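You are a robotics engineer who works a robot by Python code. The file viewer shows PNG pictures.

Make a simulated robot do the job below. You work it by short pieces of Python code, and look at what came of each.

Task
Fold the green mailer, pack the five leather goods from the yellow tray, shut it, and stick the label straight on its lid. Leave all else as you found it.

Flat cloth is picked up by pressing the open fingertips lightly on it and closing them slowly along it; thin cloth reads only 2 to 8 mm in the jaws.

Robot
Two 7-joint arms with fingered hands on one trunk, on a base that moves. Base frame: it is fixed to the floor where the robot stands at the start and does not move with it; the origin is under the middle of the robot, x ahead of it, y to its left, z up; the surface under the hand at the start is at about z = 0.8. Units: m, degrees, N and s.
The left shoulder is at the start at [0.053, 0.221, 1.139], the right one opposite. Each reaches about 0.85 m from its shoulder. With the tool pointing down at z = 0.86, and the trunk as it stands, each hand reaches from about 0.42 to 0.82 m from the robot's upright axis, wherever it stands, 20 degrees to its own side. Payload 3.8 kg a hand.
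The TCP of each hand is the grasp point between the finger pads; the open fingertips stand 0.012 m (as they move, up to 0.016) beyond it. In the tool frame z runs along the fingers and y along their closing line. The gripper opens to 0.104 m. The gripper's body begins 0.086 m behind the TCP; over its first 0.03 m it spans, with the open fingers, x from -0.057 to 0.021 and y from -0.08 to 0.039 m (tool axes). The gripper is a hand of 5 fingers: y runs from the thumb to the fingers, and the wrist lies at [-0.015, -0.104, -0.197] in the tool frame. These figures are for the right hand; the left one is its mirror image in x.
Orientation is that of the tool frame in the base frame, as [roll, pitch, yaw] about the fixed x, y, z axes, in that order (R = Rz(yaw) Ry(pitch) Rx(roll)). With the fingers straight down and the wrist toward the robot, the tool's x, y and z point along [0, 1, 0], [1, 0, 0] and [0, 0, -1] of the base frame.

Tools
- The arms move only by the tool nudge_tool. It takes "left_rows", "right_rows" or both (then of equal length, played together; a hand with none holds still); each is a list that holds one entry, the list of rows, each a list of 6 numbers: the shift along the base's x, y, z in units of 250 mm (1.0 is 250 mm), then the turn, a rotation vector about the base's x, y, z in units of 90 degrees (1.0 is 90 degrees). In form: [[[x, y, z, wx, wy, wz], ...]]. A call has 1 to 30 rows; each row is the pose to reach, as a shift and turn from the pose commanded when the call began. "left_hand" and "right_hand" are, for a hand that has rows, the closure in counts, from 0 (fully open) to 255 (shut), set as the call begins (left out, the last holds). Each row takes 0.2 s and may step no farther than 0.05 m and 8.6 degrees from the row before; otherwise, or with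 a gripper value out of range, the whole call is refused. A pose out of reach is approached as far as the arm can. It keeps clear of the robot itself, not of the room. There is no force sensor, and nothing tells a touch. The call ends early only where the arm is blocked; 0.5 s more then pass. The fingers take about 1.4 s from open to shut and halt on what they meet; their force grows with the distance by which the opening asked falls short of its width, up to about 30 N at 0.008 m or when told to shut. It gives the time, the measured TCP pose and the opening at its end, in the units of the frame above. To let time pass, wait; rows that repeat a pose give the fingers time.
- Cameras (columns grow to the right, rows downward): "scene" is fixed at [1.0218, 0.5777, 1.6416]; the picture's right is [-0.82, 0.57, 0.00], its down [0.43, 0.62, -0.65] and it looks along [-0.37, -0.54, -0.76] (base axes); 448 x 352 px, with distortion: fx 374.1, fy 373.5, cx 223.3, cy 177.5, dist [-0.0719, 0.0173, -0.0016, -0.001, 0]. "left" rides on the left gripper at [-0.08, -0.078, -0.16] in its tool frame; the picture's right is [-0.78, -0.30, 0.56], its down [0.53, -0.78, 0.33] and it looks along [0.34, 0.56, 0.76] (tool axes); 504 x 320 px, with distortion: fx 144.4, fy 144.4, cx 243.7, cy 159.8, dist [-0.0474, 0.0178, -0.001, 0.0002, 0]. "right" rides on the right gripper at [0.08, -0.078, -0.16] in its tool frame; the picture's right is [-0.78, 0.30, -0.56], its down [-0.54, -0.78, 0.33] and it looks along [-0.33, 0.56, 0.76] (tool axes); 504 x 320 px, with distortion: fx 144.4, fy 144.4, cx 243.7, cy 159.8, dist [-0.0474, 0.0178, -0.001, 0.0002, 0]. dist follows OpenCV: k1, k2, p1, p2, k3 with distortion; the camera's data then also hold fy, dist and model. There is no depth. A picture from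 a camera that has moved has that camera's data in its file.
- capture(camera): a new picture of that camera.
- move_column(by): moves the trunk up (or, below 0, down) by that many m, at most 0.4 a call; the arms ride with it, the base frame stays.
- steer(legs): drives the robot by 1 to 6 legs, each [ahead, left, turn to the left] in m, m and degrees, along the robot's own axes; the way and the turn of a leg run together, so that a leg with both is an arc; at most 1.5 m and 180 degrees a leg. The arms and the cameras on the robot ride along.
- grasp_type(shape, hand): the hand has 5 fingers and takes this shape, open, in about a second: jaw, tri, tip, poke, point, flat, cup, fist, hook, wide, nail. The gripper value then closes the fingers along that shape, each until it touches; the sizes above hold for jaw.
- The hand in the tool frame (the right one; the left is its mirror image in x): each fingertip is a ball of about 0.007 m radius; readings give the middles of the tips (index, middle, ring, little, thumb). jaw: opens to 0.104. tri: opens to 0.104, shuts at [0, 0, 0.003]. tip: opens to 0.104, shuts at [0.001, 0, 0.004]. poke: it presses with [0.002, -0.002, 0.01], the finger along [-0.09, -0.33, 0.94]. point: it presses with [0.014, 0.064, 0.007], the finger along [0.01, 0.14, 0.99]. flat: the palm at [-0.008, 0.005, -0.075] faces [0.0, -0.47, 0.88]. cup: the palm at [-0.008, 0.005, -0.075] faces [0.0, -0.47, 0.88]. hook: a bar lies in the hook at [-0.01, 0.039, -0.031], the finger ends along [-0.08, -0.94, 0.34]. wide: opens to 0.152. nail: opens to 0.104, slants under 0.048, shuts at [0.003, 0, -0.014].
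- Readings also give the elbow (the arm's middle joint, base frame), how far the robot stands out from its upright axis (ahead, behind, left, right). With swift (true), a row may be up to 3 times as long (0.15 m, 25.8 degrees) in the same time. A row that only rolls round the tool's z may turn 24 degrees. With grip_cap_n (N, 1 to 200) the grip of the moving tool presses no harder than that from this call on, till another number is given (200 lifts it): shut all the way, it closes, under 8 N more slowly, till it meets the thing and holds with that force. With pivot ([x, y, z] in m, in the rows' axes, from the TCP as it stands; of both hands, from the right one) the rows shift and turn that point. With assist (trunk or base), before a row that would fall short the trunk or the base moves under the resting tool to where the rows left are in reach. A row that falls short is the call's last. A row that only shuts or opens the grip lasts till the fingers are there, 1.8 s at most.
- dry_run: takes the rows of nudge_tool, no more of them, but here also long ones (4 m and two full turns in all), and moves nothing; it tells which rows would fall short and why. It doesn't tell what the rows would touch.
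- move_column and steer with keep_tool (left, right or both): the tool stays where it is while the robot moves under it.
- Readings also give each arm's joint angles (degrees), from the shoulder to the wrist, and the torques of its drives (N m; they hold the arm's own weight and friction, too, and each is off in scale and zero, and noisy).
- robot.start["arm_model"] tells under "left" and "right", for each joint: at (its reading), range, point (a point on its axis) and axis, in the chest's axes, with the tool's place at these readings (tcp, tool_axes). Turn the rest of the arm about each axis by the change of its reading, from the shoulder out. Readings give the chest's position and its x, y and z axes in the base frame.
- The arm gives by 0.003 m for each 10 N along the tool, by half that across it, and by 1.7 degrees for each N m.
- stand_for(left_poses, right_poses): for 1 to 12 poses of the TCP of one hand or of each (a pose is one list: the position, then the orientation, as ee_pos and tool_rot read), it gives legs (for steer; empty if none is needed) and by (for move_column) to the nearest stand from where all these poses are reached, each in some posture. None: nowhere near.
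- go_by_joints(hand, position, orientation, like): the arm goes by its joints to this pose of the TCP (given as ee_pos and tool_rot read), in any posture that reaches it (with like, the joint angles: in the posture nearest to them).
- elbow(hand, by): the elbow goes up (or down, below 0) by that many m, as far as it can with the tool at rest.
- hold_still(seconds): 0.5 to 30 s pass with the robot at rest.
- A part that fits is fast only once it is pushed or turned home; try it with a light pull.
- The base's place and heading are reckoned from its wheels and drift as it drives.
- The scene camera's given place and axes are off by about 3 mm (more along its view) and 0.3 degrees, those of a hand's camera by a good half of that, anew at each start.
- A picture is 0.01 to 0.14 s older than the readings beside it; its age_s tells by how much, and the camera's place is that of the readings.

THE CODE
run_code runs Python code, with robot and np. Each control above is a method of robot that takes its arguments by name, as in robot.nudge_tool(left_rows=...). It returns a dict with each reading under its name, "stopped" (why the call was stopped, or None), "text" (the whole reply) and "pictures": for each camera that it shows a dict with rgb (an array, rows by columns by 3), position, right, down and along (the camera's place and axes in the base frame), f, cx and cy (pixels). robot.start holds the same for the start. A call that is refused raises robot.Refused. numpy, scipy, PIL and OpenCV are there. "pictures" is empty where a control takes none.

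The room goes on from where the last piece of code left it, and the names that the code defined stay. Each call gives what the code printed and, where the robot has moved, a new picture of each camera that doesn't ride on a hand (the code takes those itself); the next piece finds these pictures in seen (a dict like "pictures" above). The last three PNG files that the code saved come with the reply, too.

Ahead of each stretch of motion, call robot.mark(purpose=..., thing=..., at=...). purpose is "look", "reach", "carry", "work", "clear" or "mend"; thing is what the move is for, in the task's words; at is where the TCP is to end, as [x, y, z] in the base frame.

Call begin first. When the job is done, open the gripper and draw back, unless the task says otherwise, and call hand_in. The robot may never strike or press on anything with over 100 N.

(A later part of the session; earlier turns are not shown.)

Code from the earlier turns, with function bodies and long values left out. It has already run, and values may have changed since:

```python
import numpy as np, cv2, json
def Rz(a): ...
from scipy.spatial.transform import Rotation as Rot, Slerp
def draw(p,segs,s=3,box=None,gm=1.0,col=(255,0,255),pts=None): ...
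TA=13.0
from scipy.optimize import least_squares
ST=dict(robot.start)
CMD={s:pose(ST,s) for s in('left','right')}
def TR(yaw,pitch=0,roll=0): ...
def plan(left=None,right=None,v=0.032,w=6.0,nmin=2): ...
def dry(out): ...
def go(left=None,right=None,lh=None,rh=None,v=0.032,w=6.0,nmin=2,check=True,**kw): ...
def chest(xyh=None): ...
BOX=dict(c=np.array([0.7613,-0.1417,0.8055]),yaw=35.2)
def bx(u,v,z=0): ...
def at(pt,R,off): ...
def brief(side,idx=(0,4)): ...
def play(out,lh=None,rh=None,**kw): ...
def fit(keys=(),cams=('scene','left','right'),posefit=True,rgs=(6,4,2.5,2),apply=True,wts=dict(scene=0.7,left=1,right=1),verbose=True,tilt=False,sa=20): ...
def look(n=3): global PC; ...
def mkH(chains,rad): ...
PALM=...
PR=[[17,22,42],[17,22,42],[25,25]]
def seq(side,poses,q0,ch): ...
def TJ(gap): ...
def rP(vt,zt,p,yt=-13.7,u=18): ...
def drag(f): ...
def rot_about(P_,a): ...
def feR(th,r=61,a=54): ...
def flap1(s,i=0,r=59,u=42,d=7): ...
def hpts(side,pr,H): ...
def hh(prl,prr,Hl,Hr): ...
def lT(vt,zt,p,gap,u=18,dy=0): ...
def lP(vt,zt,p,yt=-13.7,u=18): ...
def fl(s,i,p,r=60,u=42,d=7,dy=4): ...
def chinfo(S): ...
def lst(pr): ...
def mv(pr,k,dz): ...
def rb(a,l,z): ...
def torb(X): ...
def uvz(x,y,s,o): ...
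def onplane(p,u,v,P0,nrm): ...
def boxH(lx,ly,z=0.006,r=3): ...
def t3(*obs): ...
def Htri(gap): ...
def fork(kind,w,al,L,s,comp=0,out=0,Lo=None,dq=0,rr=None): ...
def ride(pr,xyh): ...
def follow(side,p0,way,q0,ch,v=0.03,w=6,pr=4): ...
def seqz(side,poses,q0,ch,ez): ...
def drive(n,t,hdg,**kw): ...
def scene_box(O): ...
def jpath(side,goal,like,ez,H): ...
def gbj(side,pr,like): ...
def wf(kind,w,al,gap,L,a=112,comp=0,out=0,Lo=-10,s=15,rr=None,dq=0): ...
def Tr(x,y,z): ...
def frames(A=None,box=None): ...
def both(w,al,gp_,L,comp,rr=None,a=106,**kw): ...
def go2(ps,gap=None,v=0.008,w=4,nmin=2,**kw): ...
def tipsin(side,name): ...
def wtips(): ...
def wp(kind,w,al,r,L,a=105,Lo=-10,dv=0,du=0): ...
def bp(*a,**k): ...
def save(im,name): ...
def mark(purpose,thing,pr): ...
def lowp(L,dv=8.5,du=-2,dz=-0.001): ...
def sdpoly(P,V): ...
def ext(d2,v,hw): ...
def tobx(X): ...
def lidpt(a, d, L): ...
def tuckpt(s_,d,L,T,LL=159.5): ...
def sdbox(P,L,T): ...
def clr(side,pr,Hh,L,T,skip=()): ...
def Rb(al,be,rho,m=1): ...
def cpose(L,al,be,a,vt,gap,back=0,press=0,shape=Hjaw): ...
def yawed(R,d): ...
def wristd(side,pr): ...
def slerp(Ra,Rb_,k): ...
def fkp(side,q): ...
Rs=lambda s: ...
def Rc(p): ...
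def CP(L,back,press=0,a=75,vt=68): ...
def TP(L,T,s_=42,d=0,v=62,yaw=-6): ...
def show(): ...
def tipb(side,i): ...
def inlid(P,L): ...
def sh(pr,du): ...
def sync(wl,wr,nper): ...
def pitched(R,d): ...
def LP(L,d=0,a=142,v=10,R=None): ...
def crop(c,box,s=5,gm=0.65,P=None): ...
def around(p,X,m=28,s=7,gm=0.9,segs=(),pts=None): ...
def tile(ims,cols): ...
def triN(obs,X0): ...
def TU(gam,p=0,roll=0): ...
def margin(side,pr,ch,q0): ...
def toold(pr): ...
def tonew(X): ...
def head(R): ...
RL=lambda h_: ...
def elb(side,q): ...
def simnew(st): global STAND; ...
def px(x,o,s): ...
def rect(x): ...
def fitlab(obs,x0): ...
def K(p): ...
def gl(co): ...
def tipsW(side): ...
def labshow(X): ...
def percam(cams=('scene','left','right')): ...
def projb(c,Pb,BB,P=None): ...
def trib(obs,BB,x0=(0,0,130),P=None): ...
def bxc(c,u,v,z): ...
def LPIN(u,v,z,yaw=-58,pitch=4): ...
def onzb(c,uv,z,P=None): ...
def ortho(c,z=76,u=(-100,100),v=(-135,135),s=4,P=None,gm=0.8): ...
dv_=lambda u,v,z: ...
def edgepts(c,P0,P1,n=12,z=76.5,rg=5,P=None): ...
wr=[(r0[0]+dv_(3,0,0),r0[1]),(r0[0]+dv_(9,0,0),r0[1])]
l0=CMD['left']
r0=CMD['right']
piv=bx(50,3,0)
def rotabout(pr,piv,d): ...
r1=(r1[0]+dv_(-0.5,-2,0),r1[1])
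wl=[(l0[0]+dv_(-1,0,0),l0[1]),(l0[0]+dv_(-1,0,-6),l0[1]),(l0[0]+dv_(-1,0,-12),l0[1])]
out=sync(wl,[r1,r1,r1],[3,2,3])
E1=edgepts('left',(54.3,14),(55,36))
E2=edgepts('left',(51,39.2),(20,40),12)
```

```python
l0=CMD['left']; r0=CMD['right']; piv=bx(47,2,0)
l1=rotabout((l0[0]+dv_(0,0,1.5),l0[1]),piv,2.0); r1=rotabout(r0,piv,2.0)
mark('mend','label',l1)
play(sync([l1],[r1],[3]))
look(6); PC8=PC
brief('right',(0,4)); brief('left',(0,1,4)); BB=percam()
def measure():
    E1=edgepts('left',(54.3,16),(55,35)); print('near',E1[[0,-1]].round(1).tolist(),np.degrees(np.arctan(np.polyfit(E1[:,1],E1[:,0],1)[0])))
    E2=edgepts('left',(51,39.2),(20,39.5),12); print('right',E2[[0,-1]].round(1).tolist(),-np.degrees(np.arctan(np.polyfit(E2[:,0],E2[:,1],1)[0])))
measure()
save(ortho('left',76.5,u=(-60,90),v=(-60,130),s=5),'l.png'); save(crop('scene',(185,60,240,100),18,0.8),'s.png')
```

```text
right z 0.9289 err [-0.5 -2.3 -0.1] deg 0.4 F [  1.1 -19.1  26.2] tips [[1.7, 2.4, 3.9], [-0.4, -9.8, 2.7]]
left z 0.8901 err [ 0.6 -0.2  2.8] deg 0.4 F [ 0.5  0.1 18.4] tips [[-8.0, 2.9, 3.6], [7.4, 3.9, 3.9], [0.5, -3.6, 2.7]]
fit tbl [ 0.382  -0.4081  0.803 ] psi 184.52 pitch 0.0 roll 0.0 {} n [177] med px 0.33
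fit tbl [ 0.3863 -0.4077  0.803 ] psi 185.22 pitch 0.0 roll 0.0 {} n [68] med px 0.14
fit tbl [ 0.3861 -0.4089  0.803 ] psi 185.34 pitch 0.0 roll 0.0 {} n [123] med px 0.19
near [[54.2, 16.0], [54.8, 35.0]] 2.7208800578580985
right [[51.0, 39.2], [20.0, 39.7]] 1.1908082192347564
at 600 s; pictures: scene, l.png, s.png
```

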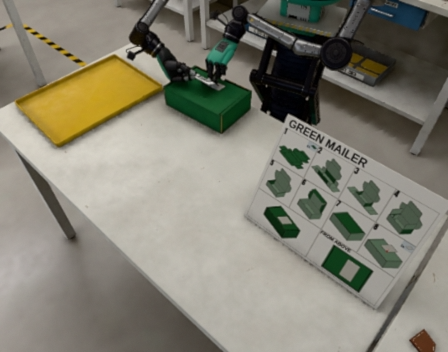

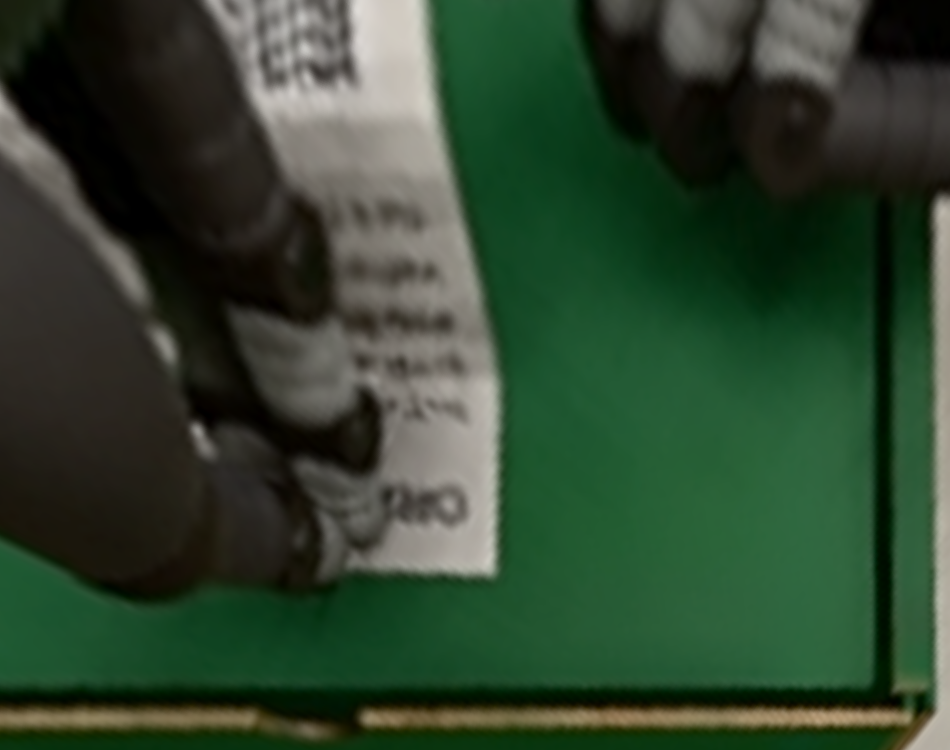

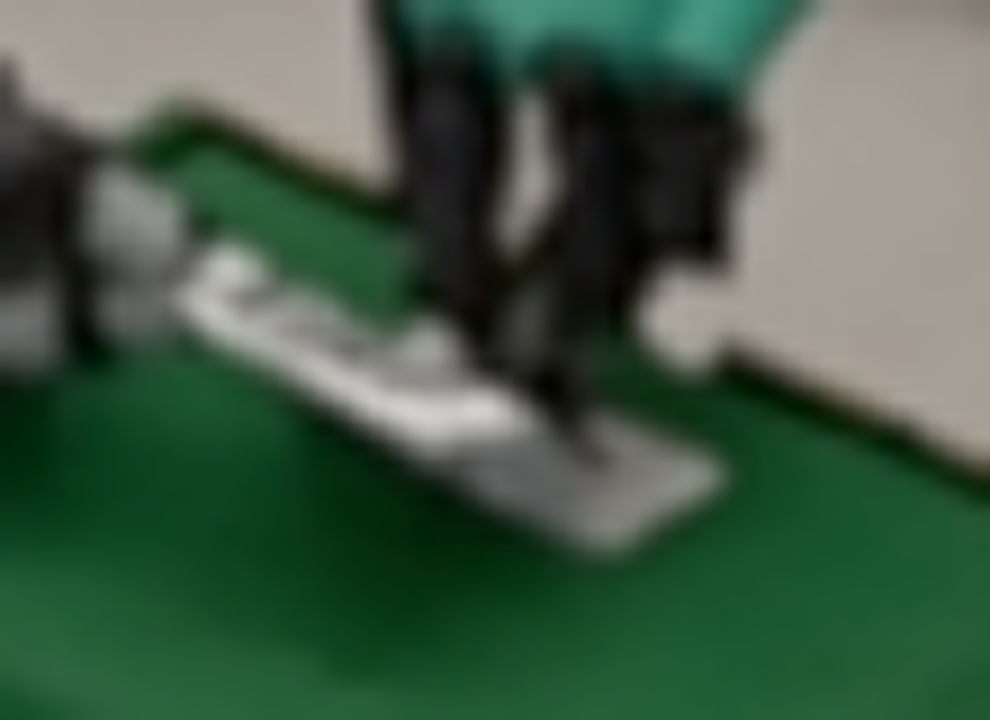

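```python
r0=CMD['right']; zr=r0[1][:,2]
wr=[(r0[0]+[0,0,0.002]-zr*0.002,r0[1],0.0015),(r0[0]+[0,0,0.004]-zr*0.030,r0[1],0.012),(r0[0]+[0,0,0.03]-zr*0.08,r0[1],0.02)]
mark('clear','label',wr[-1])
go(right=wr,rh=int(255*(1-18/104)))
look(6); PC9=PC
brief('right',(0,4)); brief('left',(0,1,4)); BB=percam()
def labview():
    save(ortho('left',76.5,u=(-100,95),v=(-135,135),s=4),'l.png'); save(ortho('right',77,u=(-100,95),v=(-135,135),s=4),'r.png'); save(crop('scene',(160,55,260,135),11,0.9),'s.png')
labview()
```

```text
dry(9 rows): every row is in reach
right z 0.9589 err [-0.1 -1.9 -0.1] deg 0.5 F [ -0.1 -22.9  27. ] tips [[-0.8, 16.2, 4.0], [0.3, -16.8, 3.2]]
left z 0.8894 err [ 0.9 -0.8  2.1] deg 0.4 F [ 1.9  0.5 20.1] tips [[-9.4, 2.9, 4.7], [7.4, 3.9, 3.9], [0.5, -3.6, 2.7]]
fit tbl [ 0.3865 -0.4355  0.803 ] psi 175.12 pitch 0.0 roll 0.0 {} n [201] med px 0.36
fit tbl [ 0.3915 -0.4352  0.803 ] psi 175.74 pitch 0.0 roll 0.0 {} n [84] med px 0.14
fit tbl [ 0.3918 -0.4272  0.803 ] psi 176.53 pitch 0.0 roll 0.0 {} n [112] med px 0.32
at 605 s; pictures: scene, l.png, r.png, s.png
```

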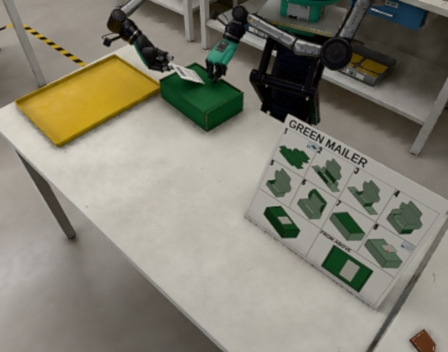

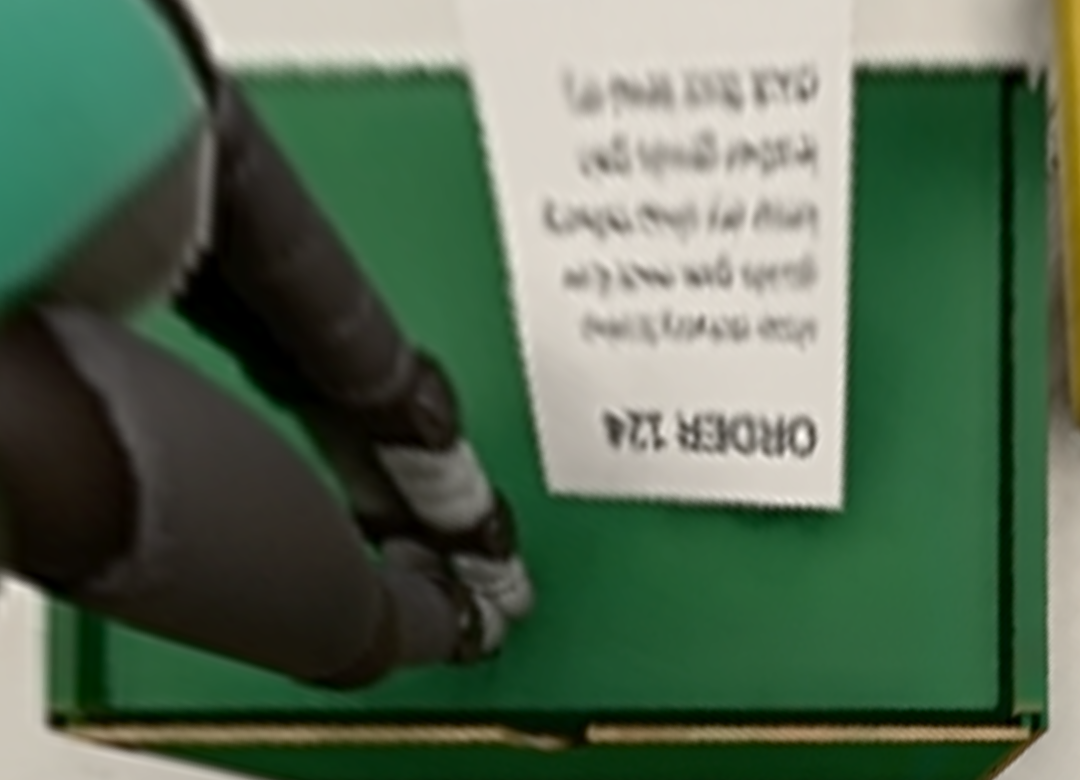

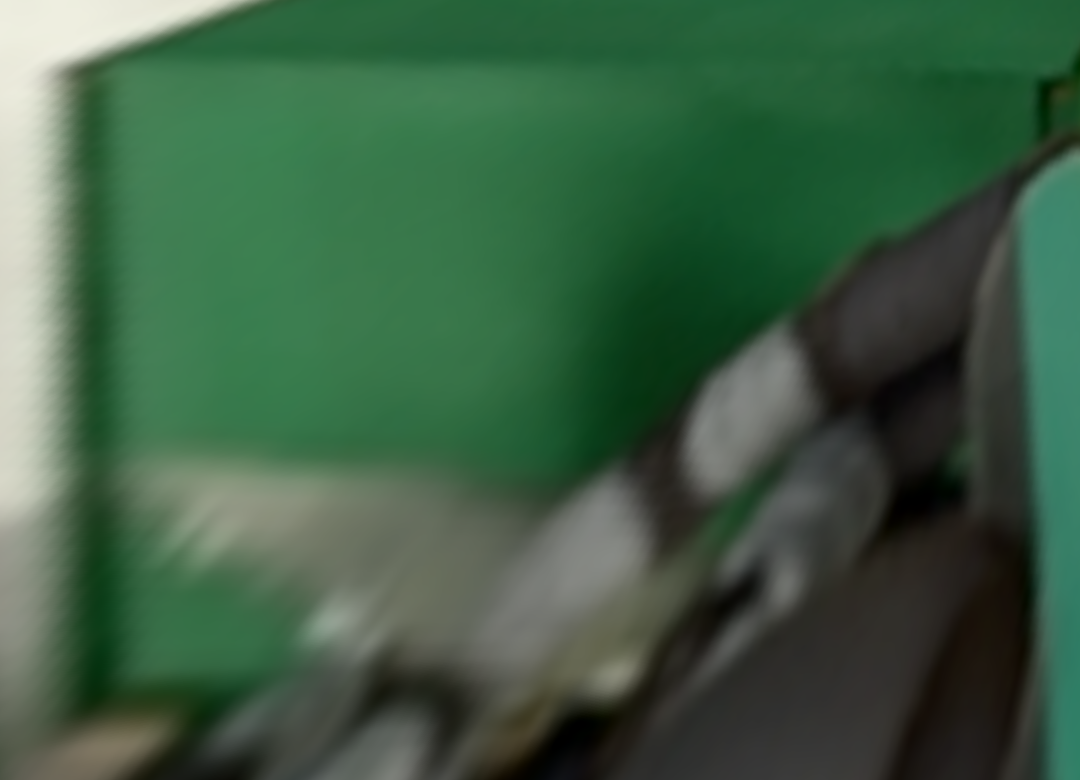

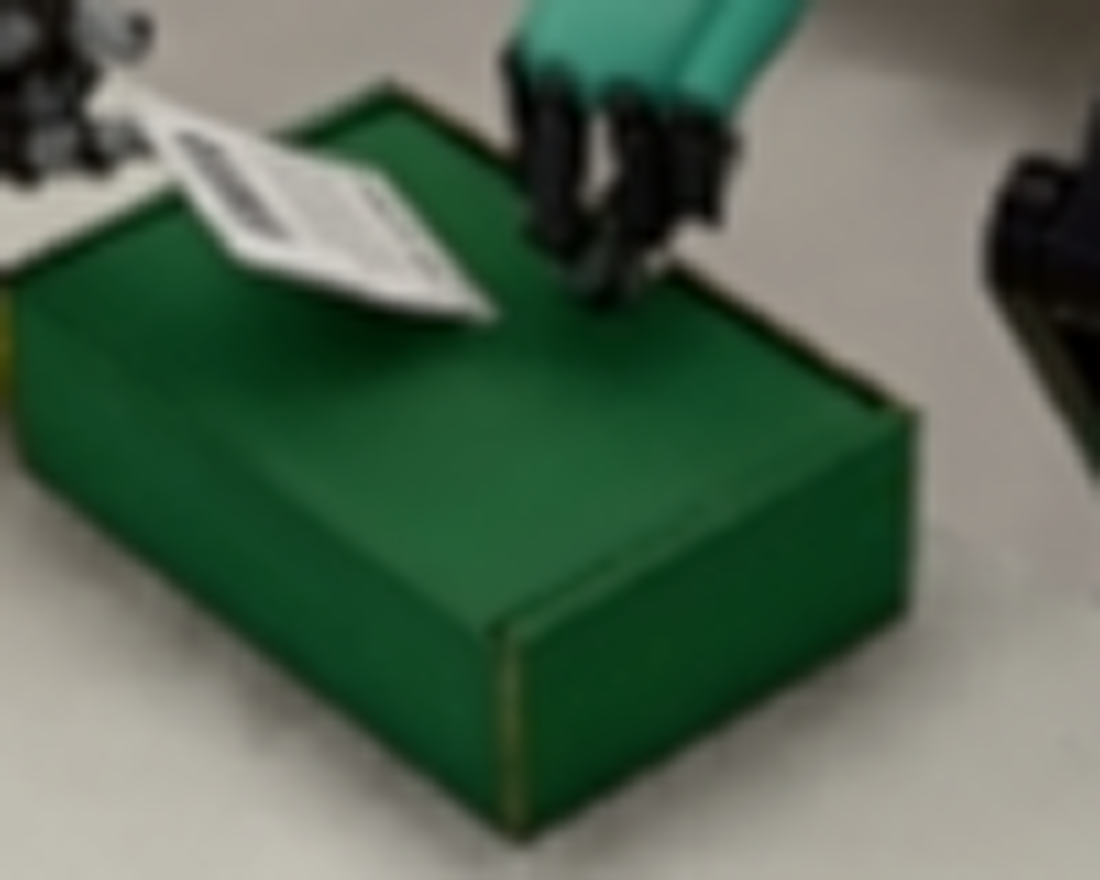

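```python
T_=tipsW('right')
save(draw(PC['left'],[],7,(200,40,360,190),0.7,pts=T_[[0,4]]),'l.png'); save(draw(PC['right'],[],11,(190,140,290,230),0.6,pts=T_[[0,4]]),'r.png'); save(draw(PC['scene'],[],14,(140,35,220,100),0.7,pts=T_[[0,4]]),'s.png')
print(ST['right_finger_gap'],ST['right_fingertips'])
```

```text
0.0185 [[-0.0008, 0.0162, 0.004], [-0.0093, -0.0042, -0.0467], [-0.025, -0.0065, -0.0552], [-0.0363, -0.0084, -0.0618], [0.0003, -0.0168, 0.0032]]
at 605 s; pictures: l.png, r.png, s.png
```

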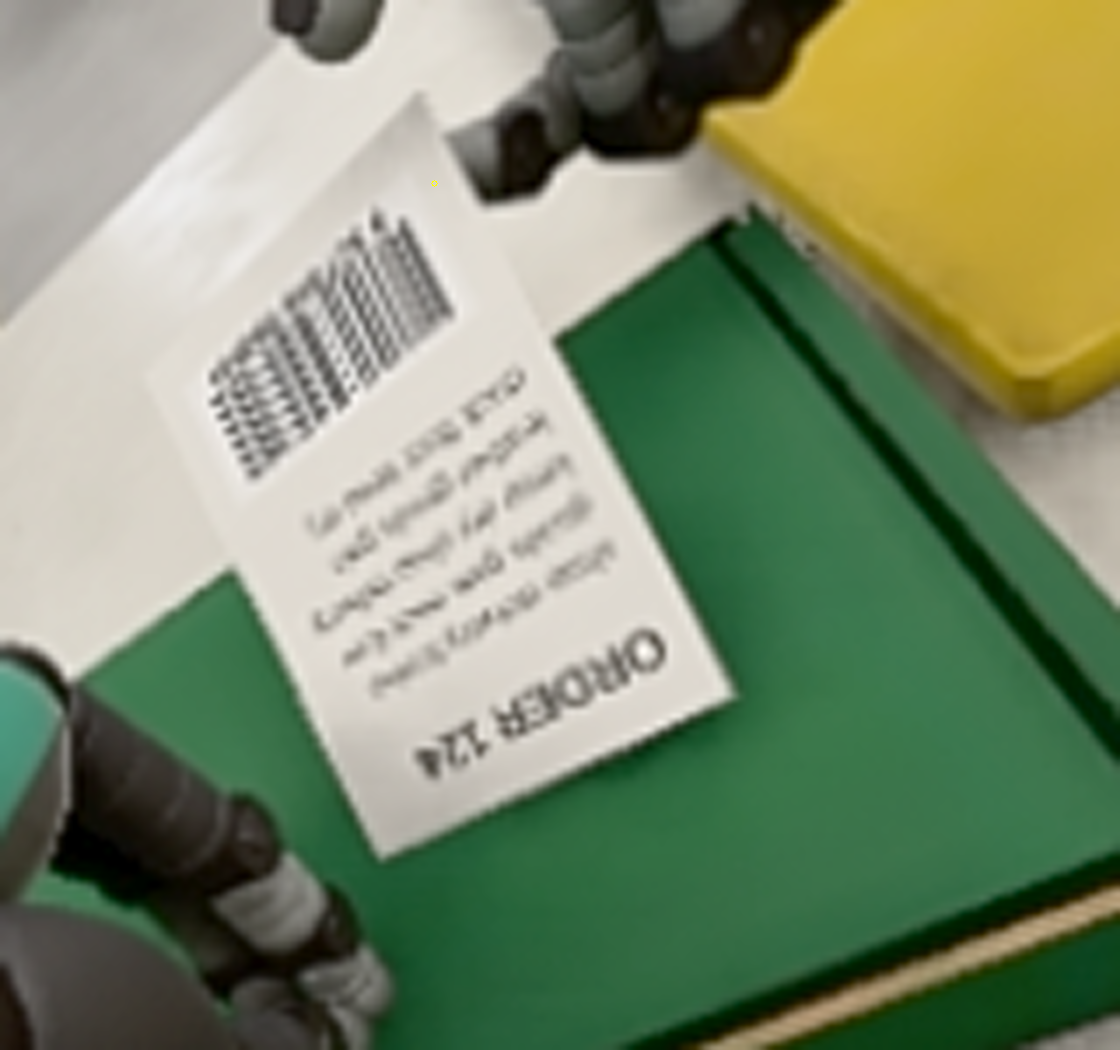

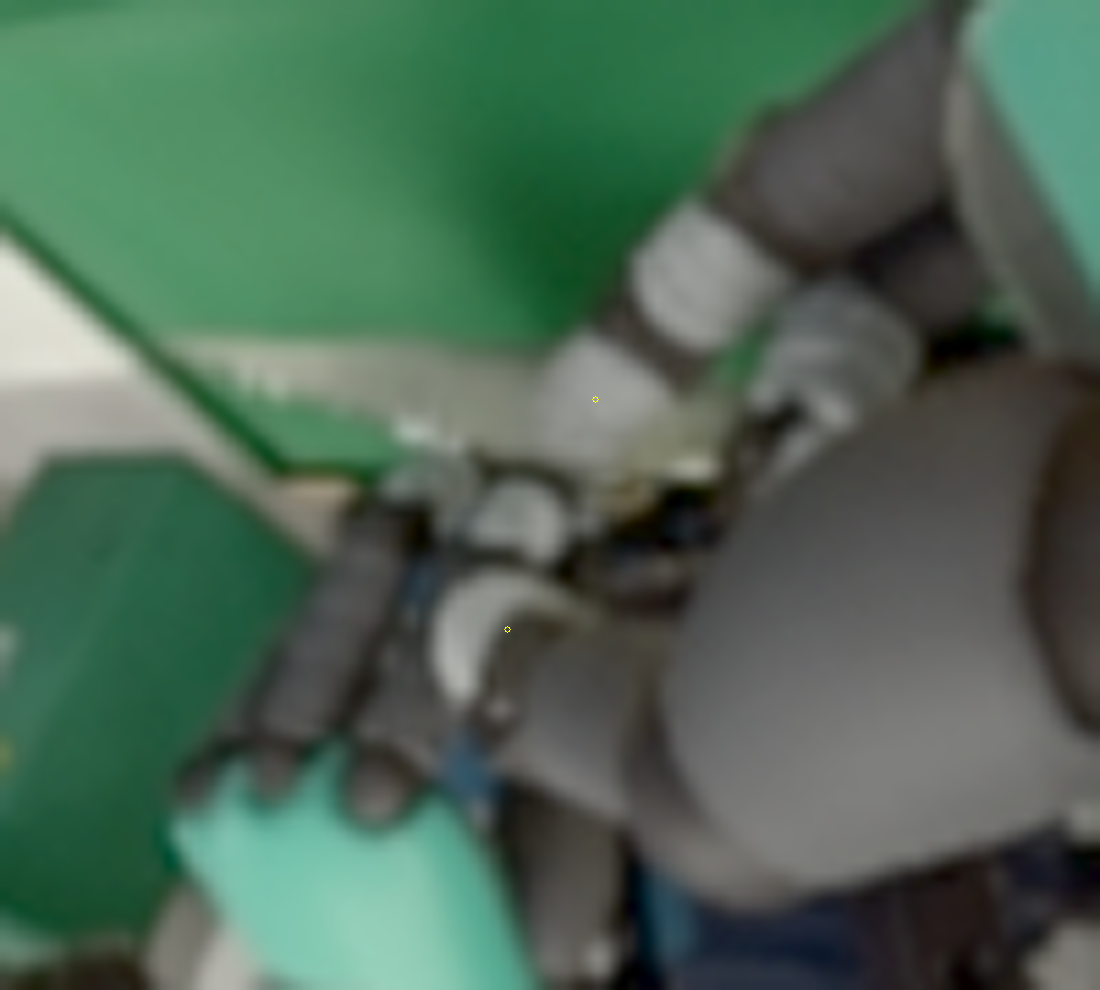

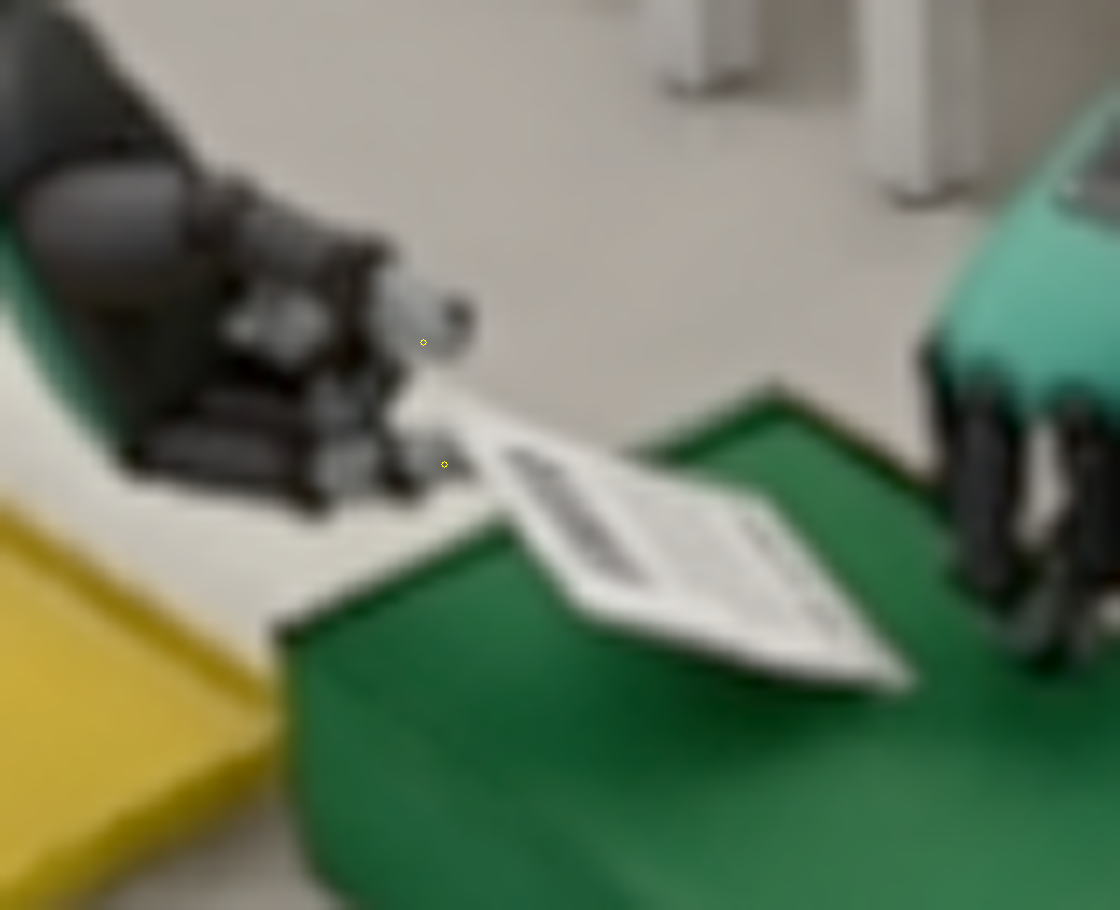

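```python
BOX.update(BB['left']); fit([],wts=dict(scene=0.7,left=1,right=1)); BB=percam()
C={}
for k,a,b in(('FR',(422,90),(420,372)),('FL',(148,380),(582,610)),('NL',(385,862),(920,690)),('NR',(738,697),(765,497))):
    C[k]=trib([('left',px(a,(200,40),7)),('scene',px(b,(140,35),14))],BB); print(k,C[k])
print([np.linalg.norm(C[a][0]-C[b][0]).round(1) for a,b in(('NL','FL'),('NR','FR'),('NL','NR'),('FL','FR'))])
print([tipb('right',i).round(1) for i in (0,4)],[tipb('left',i).round(1) for i in (0,1,4)])
print('index seen',trib([('left',px((462,165),(200,40),7)),('scene',px((440,452),(140,35),14))],BB))
```

```text
fit tbl [ 0.3914 -0.4351  0.803 ] psi 175.76 pitch 0.0 roll 0.0 {} n [202, 81, 132] med px 0.60
fit tbl [ 0.3865 -0.4355  0.803 ] psi 175.11 pitch 0.0 roll 0.0 {} n [201] med px 0.36
fit tbl [ 0.3915 -0.4353  0.803 ] psi 175.72 pitch 0.0 roll 0.0 {} n [83] med px 0.14
fit tbl [ 0.3919 -0.4352  0.803 ] psi 175.89 pitch 0.0 roll 0.0 {} n [130] med px 0.28
FR (array([-54.5,  79. , 153.8]), array([ 0.1, -0.5,  1.3,  1.3]))
FL (array([-71. ,   5.7, 137.2]), array([ 0., -0.,  0.,  0.]))
NL (array([22.1,  1.4, 73.2]), array([-0.1,  0.2, -0.5, -0.1]))
NR (array([34.8, 75.4, 87.5]), array([-0.1,  0.2, -0.5, -0.2]))
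[np.float64(113.1), np.float64(111.3), np.float64(76.4), np.float64(76.9)]
[array([-54.4,  73.4, 139.7]), array([-55.8,  73.6, 172.7])] [array([51.1, -6.6, 81.8]), array([ 52.2, -23.4,  82.7]), array([ 58.8, -15.6,  83.5])]
index seen (array([-56.3,  78.6, 138.1]), array([ 0., -0.,  0.,  0.]))
at 605 s; pictures: none, as the robot has not moved
```

```python
hdT=BOX['yaw']-180-TA
def LPIN(u,v,z,yaw=None,pitch=3):
    R=TR(TA+(hdT-3.5 if yaw is None else yaw),pitch); return at(bxc('left',u,v,z),R,np.array([-0.0005,0.0033,0.004]))
l0=CMD['left']; r0=CMD['right']
mark('mend','label',r0)
go(left=[(l0[0]+[0,0,0.02],l0[1]),LPIN(42,-8,128)],v=0.015)
go(right=[(r0[0]+[0,0,-0.010],r0[1])],rh=255,v=0.003,check=False,grip_cap_n=5)
look(6); PC10=PC
brief('right',(0,4)); print(ST['right_finger_gap']); BB=percam()
T_=tipsW('right')
save(draw(PC['left'],[],7,(200,70,360,220),0.7,pts=T_[[0,4]]),'l.png'); save(draw(PC['right'],[],11,(190,140,290,230),0.6,pts=T_[[0,4]]),'r.png'); save(draw(PC['scene'],[],14,(140,35,220,100),0.7,pts=T_[[0,4]]),'s.png')
```

```text
dry(5 rows): every row is in reach
right z 0.9488 err [-0.7 -0.8 -0.2] deg 0.4 F [  0.8 -20.4  26.2] tips [[2.0, 1.4, 3.7], [0.6, -9.1, 2.9]]
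0.0
fit tbl [ 0.3867 -0.4352  0.803 ] psi 175.17 pitch 0.0 roll 0.0 {} n [184] med px 0.31
fit tbl [ 0.3902 -0.4364  0.803 ] psi 175.85 pitch 0.0 roll 0.0 {} n [86] med px 0.16
fit tbl [ 0.393  -0.4343  0.803 ] psi 175.89 pitch 0.0 roll 0.0 {} n [147] med px 0.34
at 610 s; pictures: scene, l.png, r.png, s.png
```

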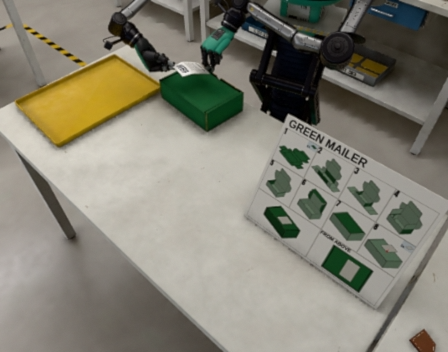

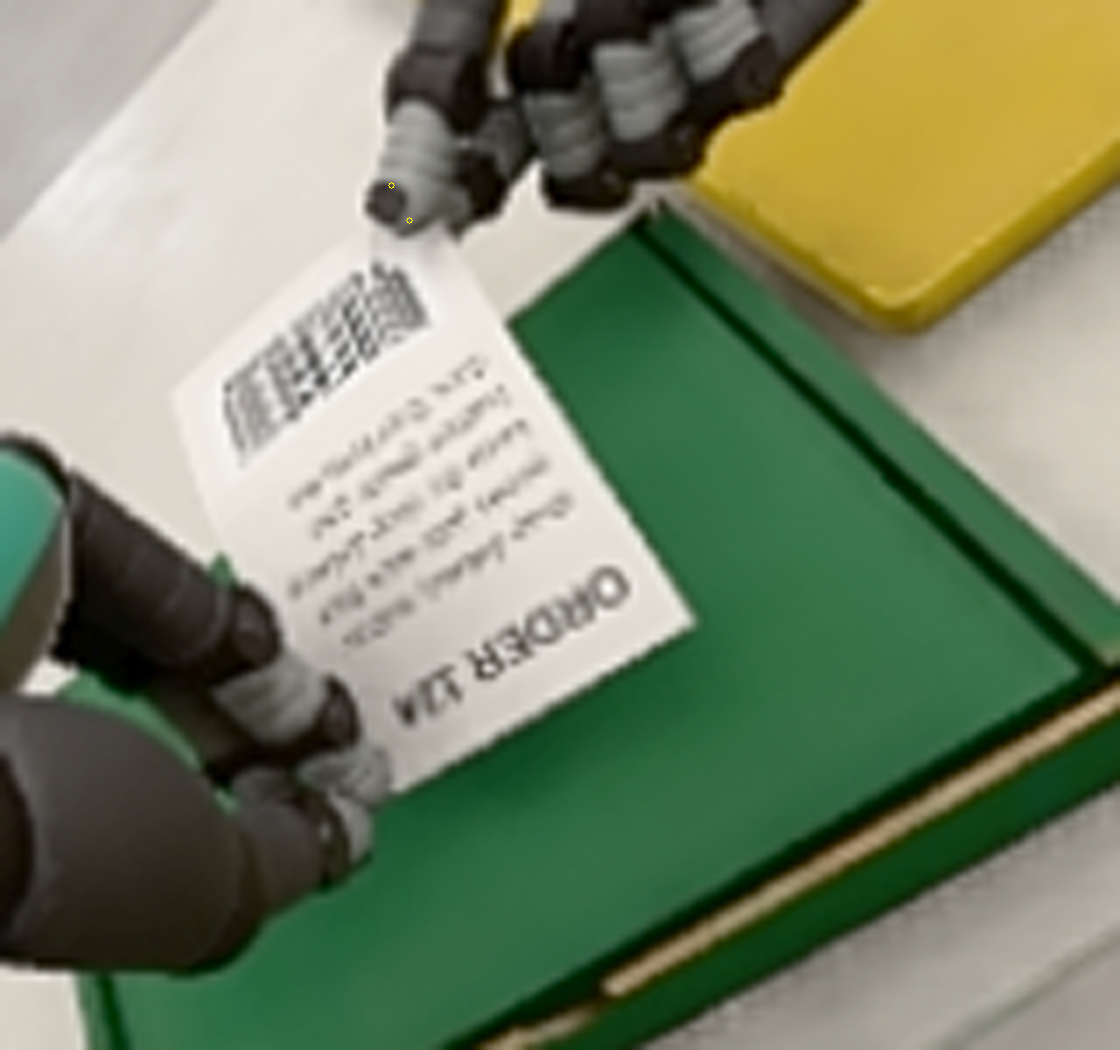

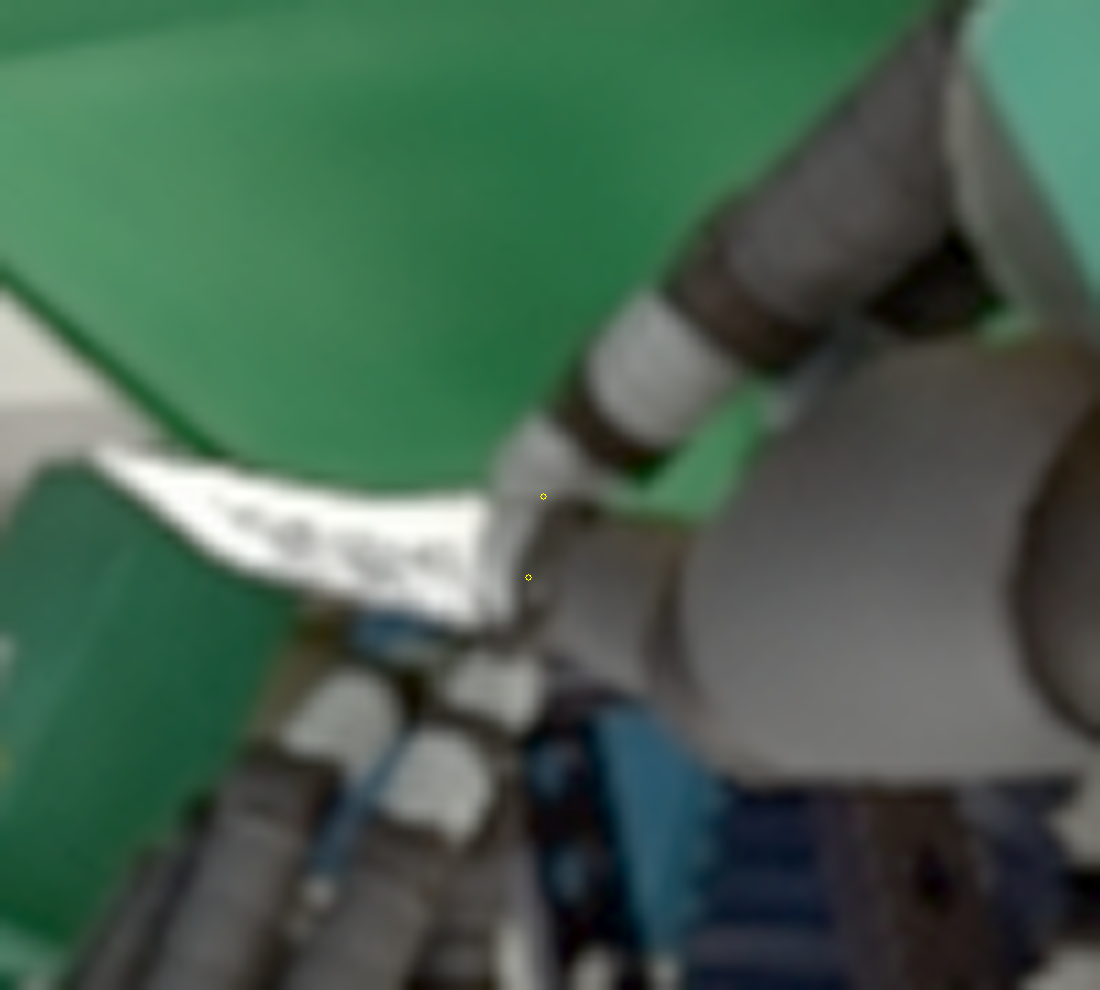

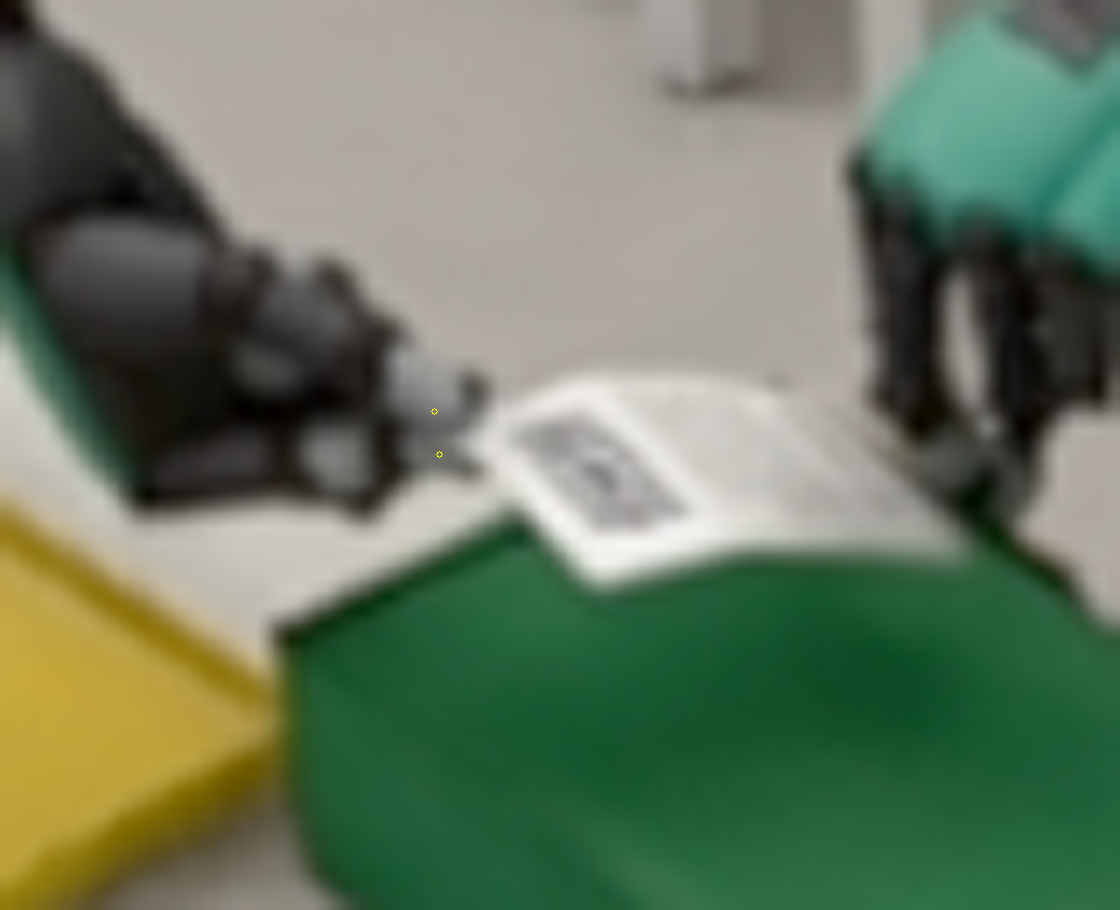

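```python
o7=(200,70); o14=(140,35)
FLb=trib([('left',px((172,398),o7,7)),('scene',px((598,592),o14,14)),('right',px((80,447),(190,140),11))],BB); print('FL',FLb)
NRb=trib([('left',px((698,625),o7,7)),('scene',px((790,395),o14,14))],BB); print('NR',NRb)
def f_(x):
    NR,NL=x[:3],x[3:]; e=px((392,795),o7,7); a,b=projb('left',np.array([NR,NL]),BB); d=(b-a)/np.linalg.norm(b-a)
    return np.r_[a-px((698,625),o7,7),(e-a)@[d[1],-d[0]],projb('scene',NL,BB)[0]-px((985,560),o14,14),0.4*(projb('scene',NR,BB)[0]-px((790,395),o14,14)),(np.linalg.norm(NR-NL)-76.6)*0.5,(np.linalg.norm(NL-FLb[0])-113.3)*0.3]
s=least_squares(f_,[45,75,110,40,0,100]); print(s.x.round(1),s.fun.round(2))
print([((tipsW('right')[i]-BB['right']['c'])@Rz(BB['right']['yaw'])*1000).round(1) for i in (0,4)])
```

```text
FL (array([-67.4,   0.8, 145.6]), array([-0.7, -0.3,  0.6, -0.7,  0.5, -0.7]))
NR (array([ 45.7,  66.9, 113.9]), array([ 0.1, -0.5,  1.2,  0.4]))
[ 45.9  66.6 113.7  37.1  -9.5 109.5] [-0.01 -0.1  -0.31  0.02 -0.1   0.54  0.19  0.03 -0.67]
[array([-54.9,  72.3, 144.4]), array([-54. ,  73.6, 154.9])]
at 610 s; pictures: none, as the robot has not moved
```

```python
BOX.update(BB['right']); r0=CMD['right']; offp=np.array([0.0013,-0.0038,0.0033])
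Rlev=Rz(5.3)@r0[1]; uax=Rz(BOX['yaw'])@[1,0,0.]
def RP(u,v,z,p,dy=0): return at(bx(u,v,z),Rz(dy)@Rot.from_rotvec(uax*np.radians(p)).as_matrix()@Rlev,offp)
print(tobx(r0[0]+r0[1]@offp),(Rz(BOX['yaw']).T@RP(0,0,0,30)[1]).round(2))
wr=[RP(-47,35,131,0)+(0.012,),RP(-48,34,119,8),RP(-50.5,33,108,20),RP(-52.5,32,99,30)]
out=plan(None,wr,0.006,3.5,2)
Ht=mkH([[(8,25,-75),(5,30,-42),(2,14,-17),(1,3,3.8)],[(-10,25,-72),(-9,28,-40),(-9,8,-32),(-9,-4,-46)],[(-28,22,-73),(-27,26,-42),(-25,6,-36),(-24.4,-7.4,-53)],[(-44,15,-78),(-41,19,-50),(-38,3,-43),(-37,-9,-56)],[(10,-22,-100),(4,-32,-55),(1,-19,-22),(0,-9,3)]]+PALM,[[10,9.5,8,7.2]]*4+[[14,12,9,7.2]]+PR)
print([min(clr('right',pr,Ht,90.8,90).values()) for pr in out['right']][::2],hh(CMD['left'],wr[-1],Htri(0),Ht))
Q,e=seq('right',out['right'],ST['right_joint angles'],chest()); print(Q[-1].round(0),e)
dry(out)
```

```text
[-55.3    72.265 149.8  ] [[-0.86  0.    0.52]
 [-0.45  0.5  -0.74]
 [-0.26 -0.87 -0.43]]
[(24.5, 'i1.0'), (14.6, 'i1.0'), (6.1, 'i1.0'), (1.4, 'i1.0'), (0.2, 'i1.0'), (-0.3, 'i1.0'), (-0.7, 'i1.0')] (np.float64(82.6), 'i2.2', 't3.0')
[ 16.  58. -22.  93.  87. -97. 103.] 0.00026624741989295905
dry(14 rows): every row is in reach
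at 612 s; pictures: scene
```

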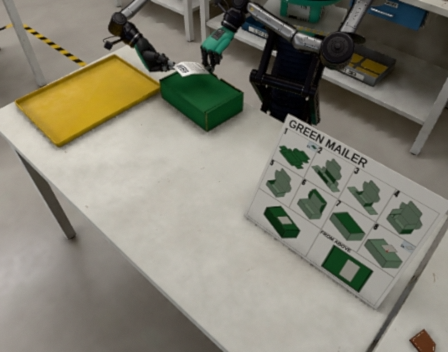

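```python
xax=-Rlev[:,0]; xax=xax-[0,0,xax[2]]; xax/=np.linalg.norm(xax)
def RP(u,v,z,p,dy=0): return at(bx(u,v,z),Rz(dy)@Rot.from_rotvec(xax*np.radians(p)).as_matrix()@Rlev,offp)
print((Rz(BOX['yaw']).T@RP(0,0,0,30)[1]).round(2))
wr=[RP(-47,35,132,0)+(0.012,),RP(-47.5,34,121,9),RP(-50,33,110.5,21),RP(-52,32,101,32)]
out=plan(None,wr,0.006,3.5,2)
cl=[min(clr('right',pr,Ht,90.8,90).values())[0] for pr in out['right']]; print(cl)
if min(cl)>3 and dry(out):
    mark('mend','label',wr[-1])
    play(out)
    look(6); PC11=PC
    brief('right',(0,4)); BB=percam(); labview()
```

```text
[[-0.86 -0.26  0.45]
 [-0.52  0.43 -0.74]
 [ 0.   -0.87 -0.5 ]]
[24.3, 19.1, 14.3, 9.7, 7.7, 6.3, 5.6, 5.5, 5.8, 6.1, 6.4, 6.7, 7.2, 7.4]
dry(14 rows): every row is in reach
right z 0.9031 err [-0.2 -0.6  0.6] deg 0.1 F [ -1.3 -19.7  30.6] tips [[0.5, 5.0, 4.6], [0.0, -6.3, 2.7]]
fit tbl [ 0.3866 -0.4352  0.803 ] psi 175.39 pitch 0.0 roll 0.0 {} n [192] med px 0.34
fit tbl [ 0.3901 -0.4364  0.803 ] psi 175.84 pitch 0.0 roll 0.0 {} n [86] med px 0.16
fit tbl [ 0.3932 -0.4349  0.803 ] psi 175.81 pitch 0.0 roll 0.0 {} n [99] med px 0.26
at 619 s; pictures: scene, l.png, r.png, s.png
```

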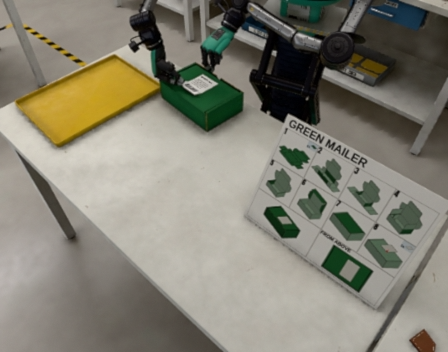

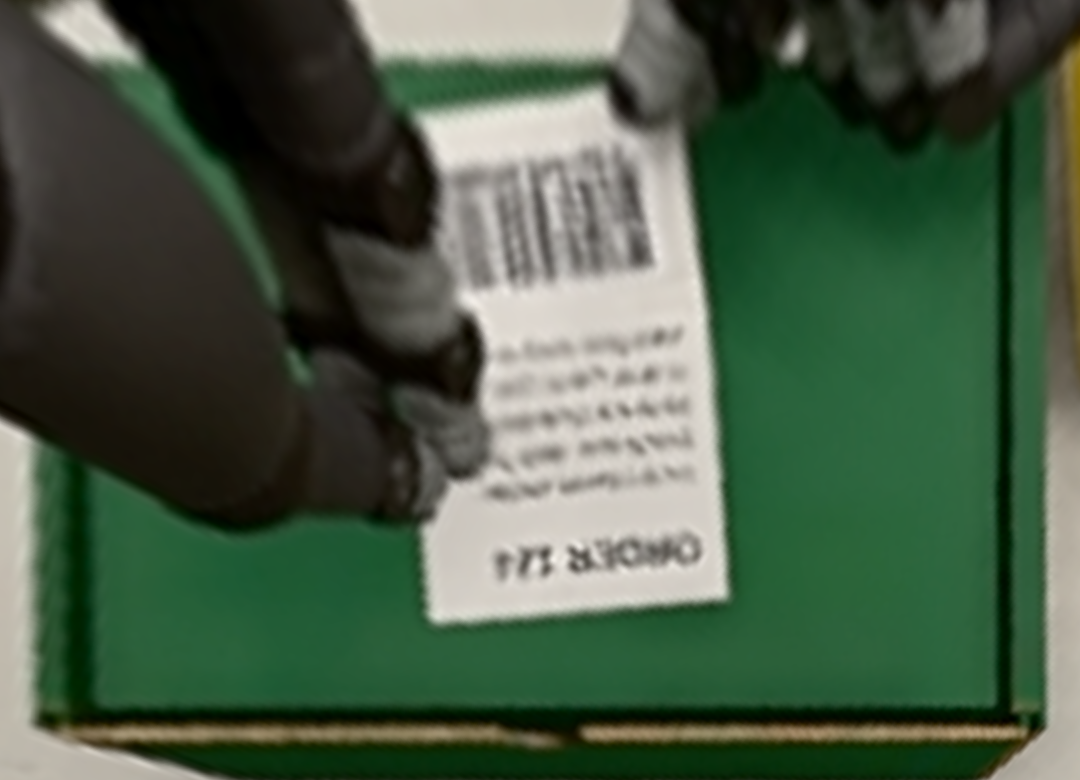

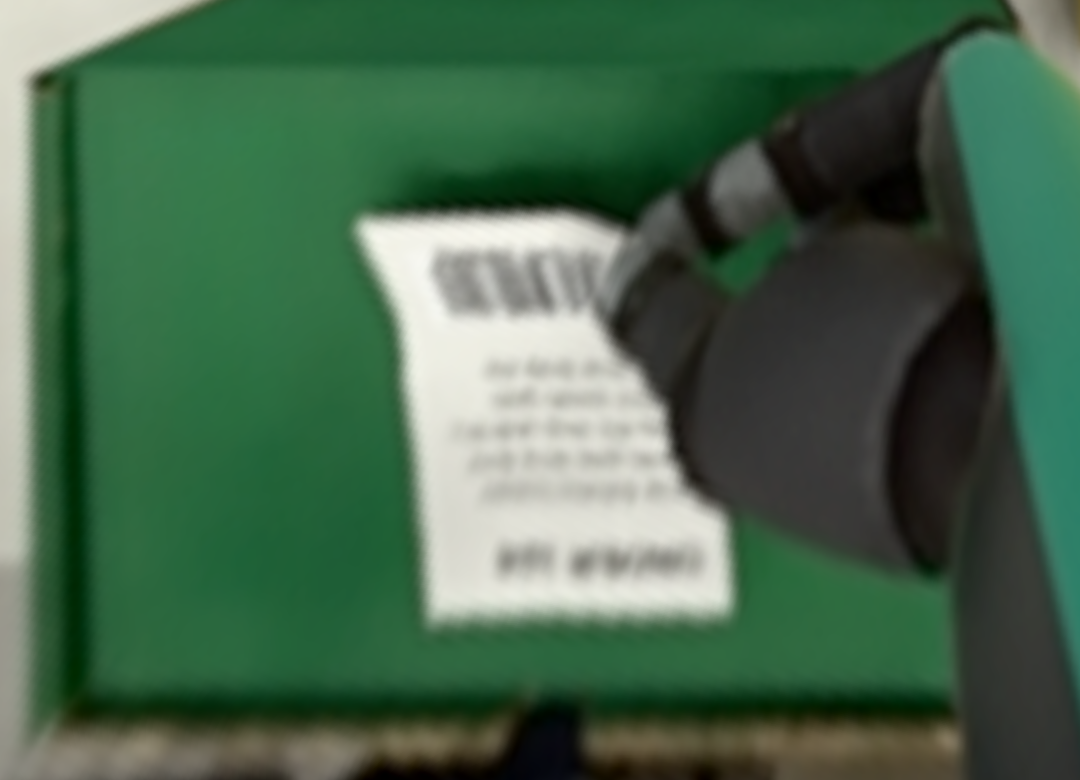

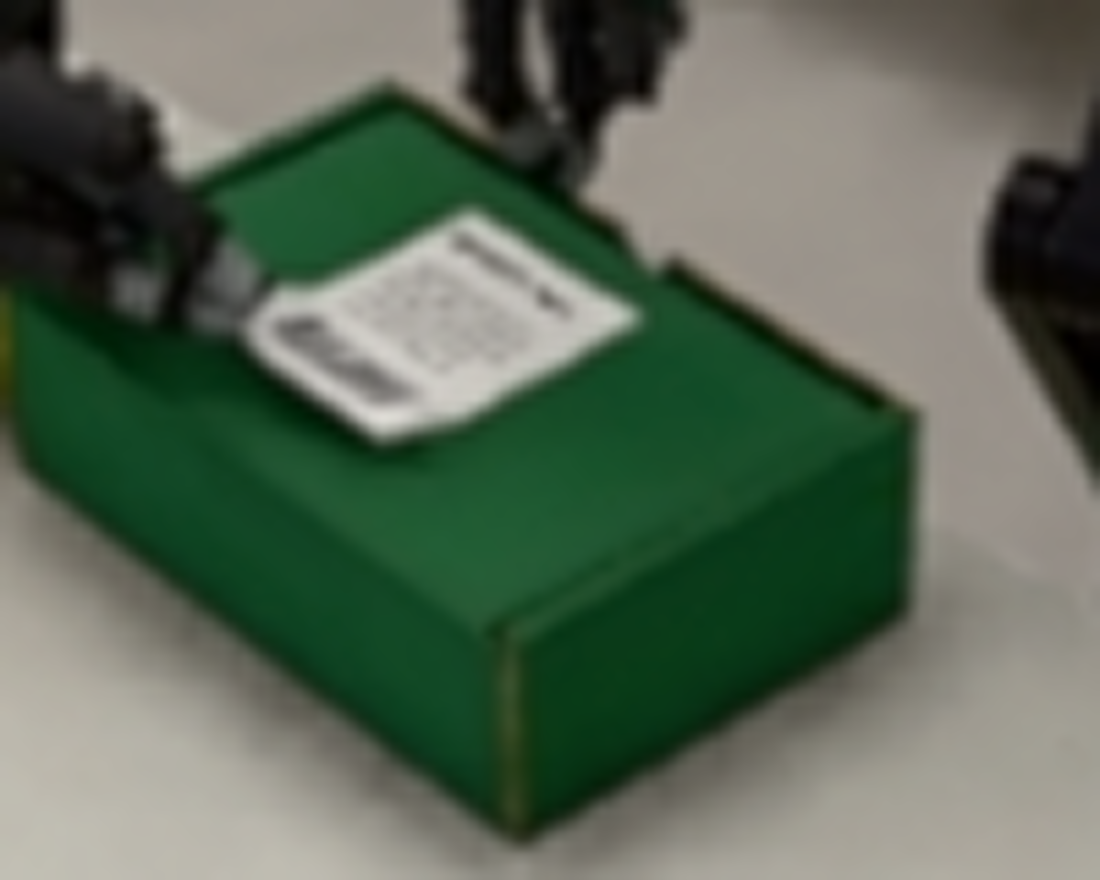

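```python
zl=lambda u: 76.8-0.012*u
def edge(c,P0,P1,n=12,rg=5):
    E=edgepts(c,P0,P1,n,z=zl,rg=rg); k=0 if abs(P1[0]-P0[0])>abs(P1[1]-P0[1]) else 1
    f=np.polyfit(E[:,k],E[:,1-k],1); res=np.abs(np.polyval(f,E[:,k])-E[:,1-k]).max()
    print(c,'long' if k==0 else 'short',E[[0,-1]].round(1).tolist(),'ccw %.2f'%(np.degrees(np.arctan(f[0]))*(1 if k==0 else -1)),'res %.2f'%res)
edge('left',(55.5,-22),(51,42)); edge('left',(46,47),(-12,43.5)); edge('left',(52,-27.5),(34,-29))
edge('right',(55.5,-22),(54,42)); edge('right',(50,-28.5),(-12,-34))
```

```text
left short [[55.2, -22.0], [49.9, 41.9]] ccw 5.00 res 0.24
left long [[46.0, 46.6], [-11.9, 42.5]] ccw 4.21 res 0.24
left long [[52.1, -28.1], [34.0, -29.5]] ccw 4.26 res 0.17
right short [[55.7, -22.0], [54.6, 42.0]] ccw 0.70 res 0.66
right long [[50.0, -28.8], [-12.0, -34.2]] ccw 5.35 res 0.36
at 619 s; pictures: none, as the robot has not moved
```

```python
r0=CMD['right']; pinW=r0[0]+r0[1]@offp
r1=rotabout(r0,pinW,-4.5)
mark('mend','label',r1)
play(sync(None,[r1],[4]))
look(6); PC12=PC
brief('right',(0,4)); BB=percam(); labview()
```

```text
right z 0.9028 err [-0.7 -1.7  0.3] deg 0.4 F [ -3.1 -22.3  33.5] tips [[0.5, 5.0, 4.6], [0.0, -6.3, 2.7]]
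fit tbl [ 0.3866 -0.4351  0.803 ] psi 175.38 pitch 0.0 roll 0.0 {} n [196] med px 0.34
fit tbl [ 0.3902 -0.4364  0.803 ] psi 175.86 pitch 0.0 roll 0.0 {} n [86] med px 0.17
fit tbl [ 0.3934 -0.4339  0.803 ] psi 175.88 pitch 0.0 roll 0.0 {} n [107] med px 0.28
at 622 s; pictures: scene, l.png, r.png, s.png
```

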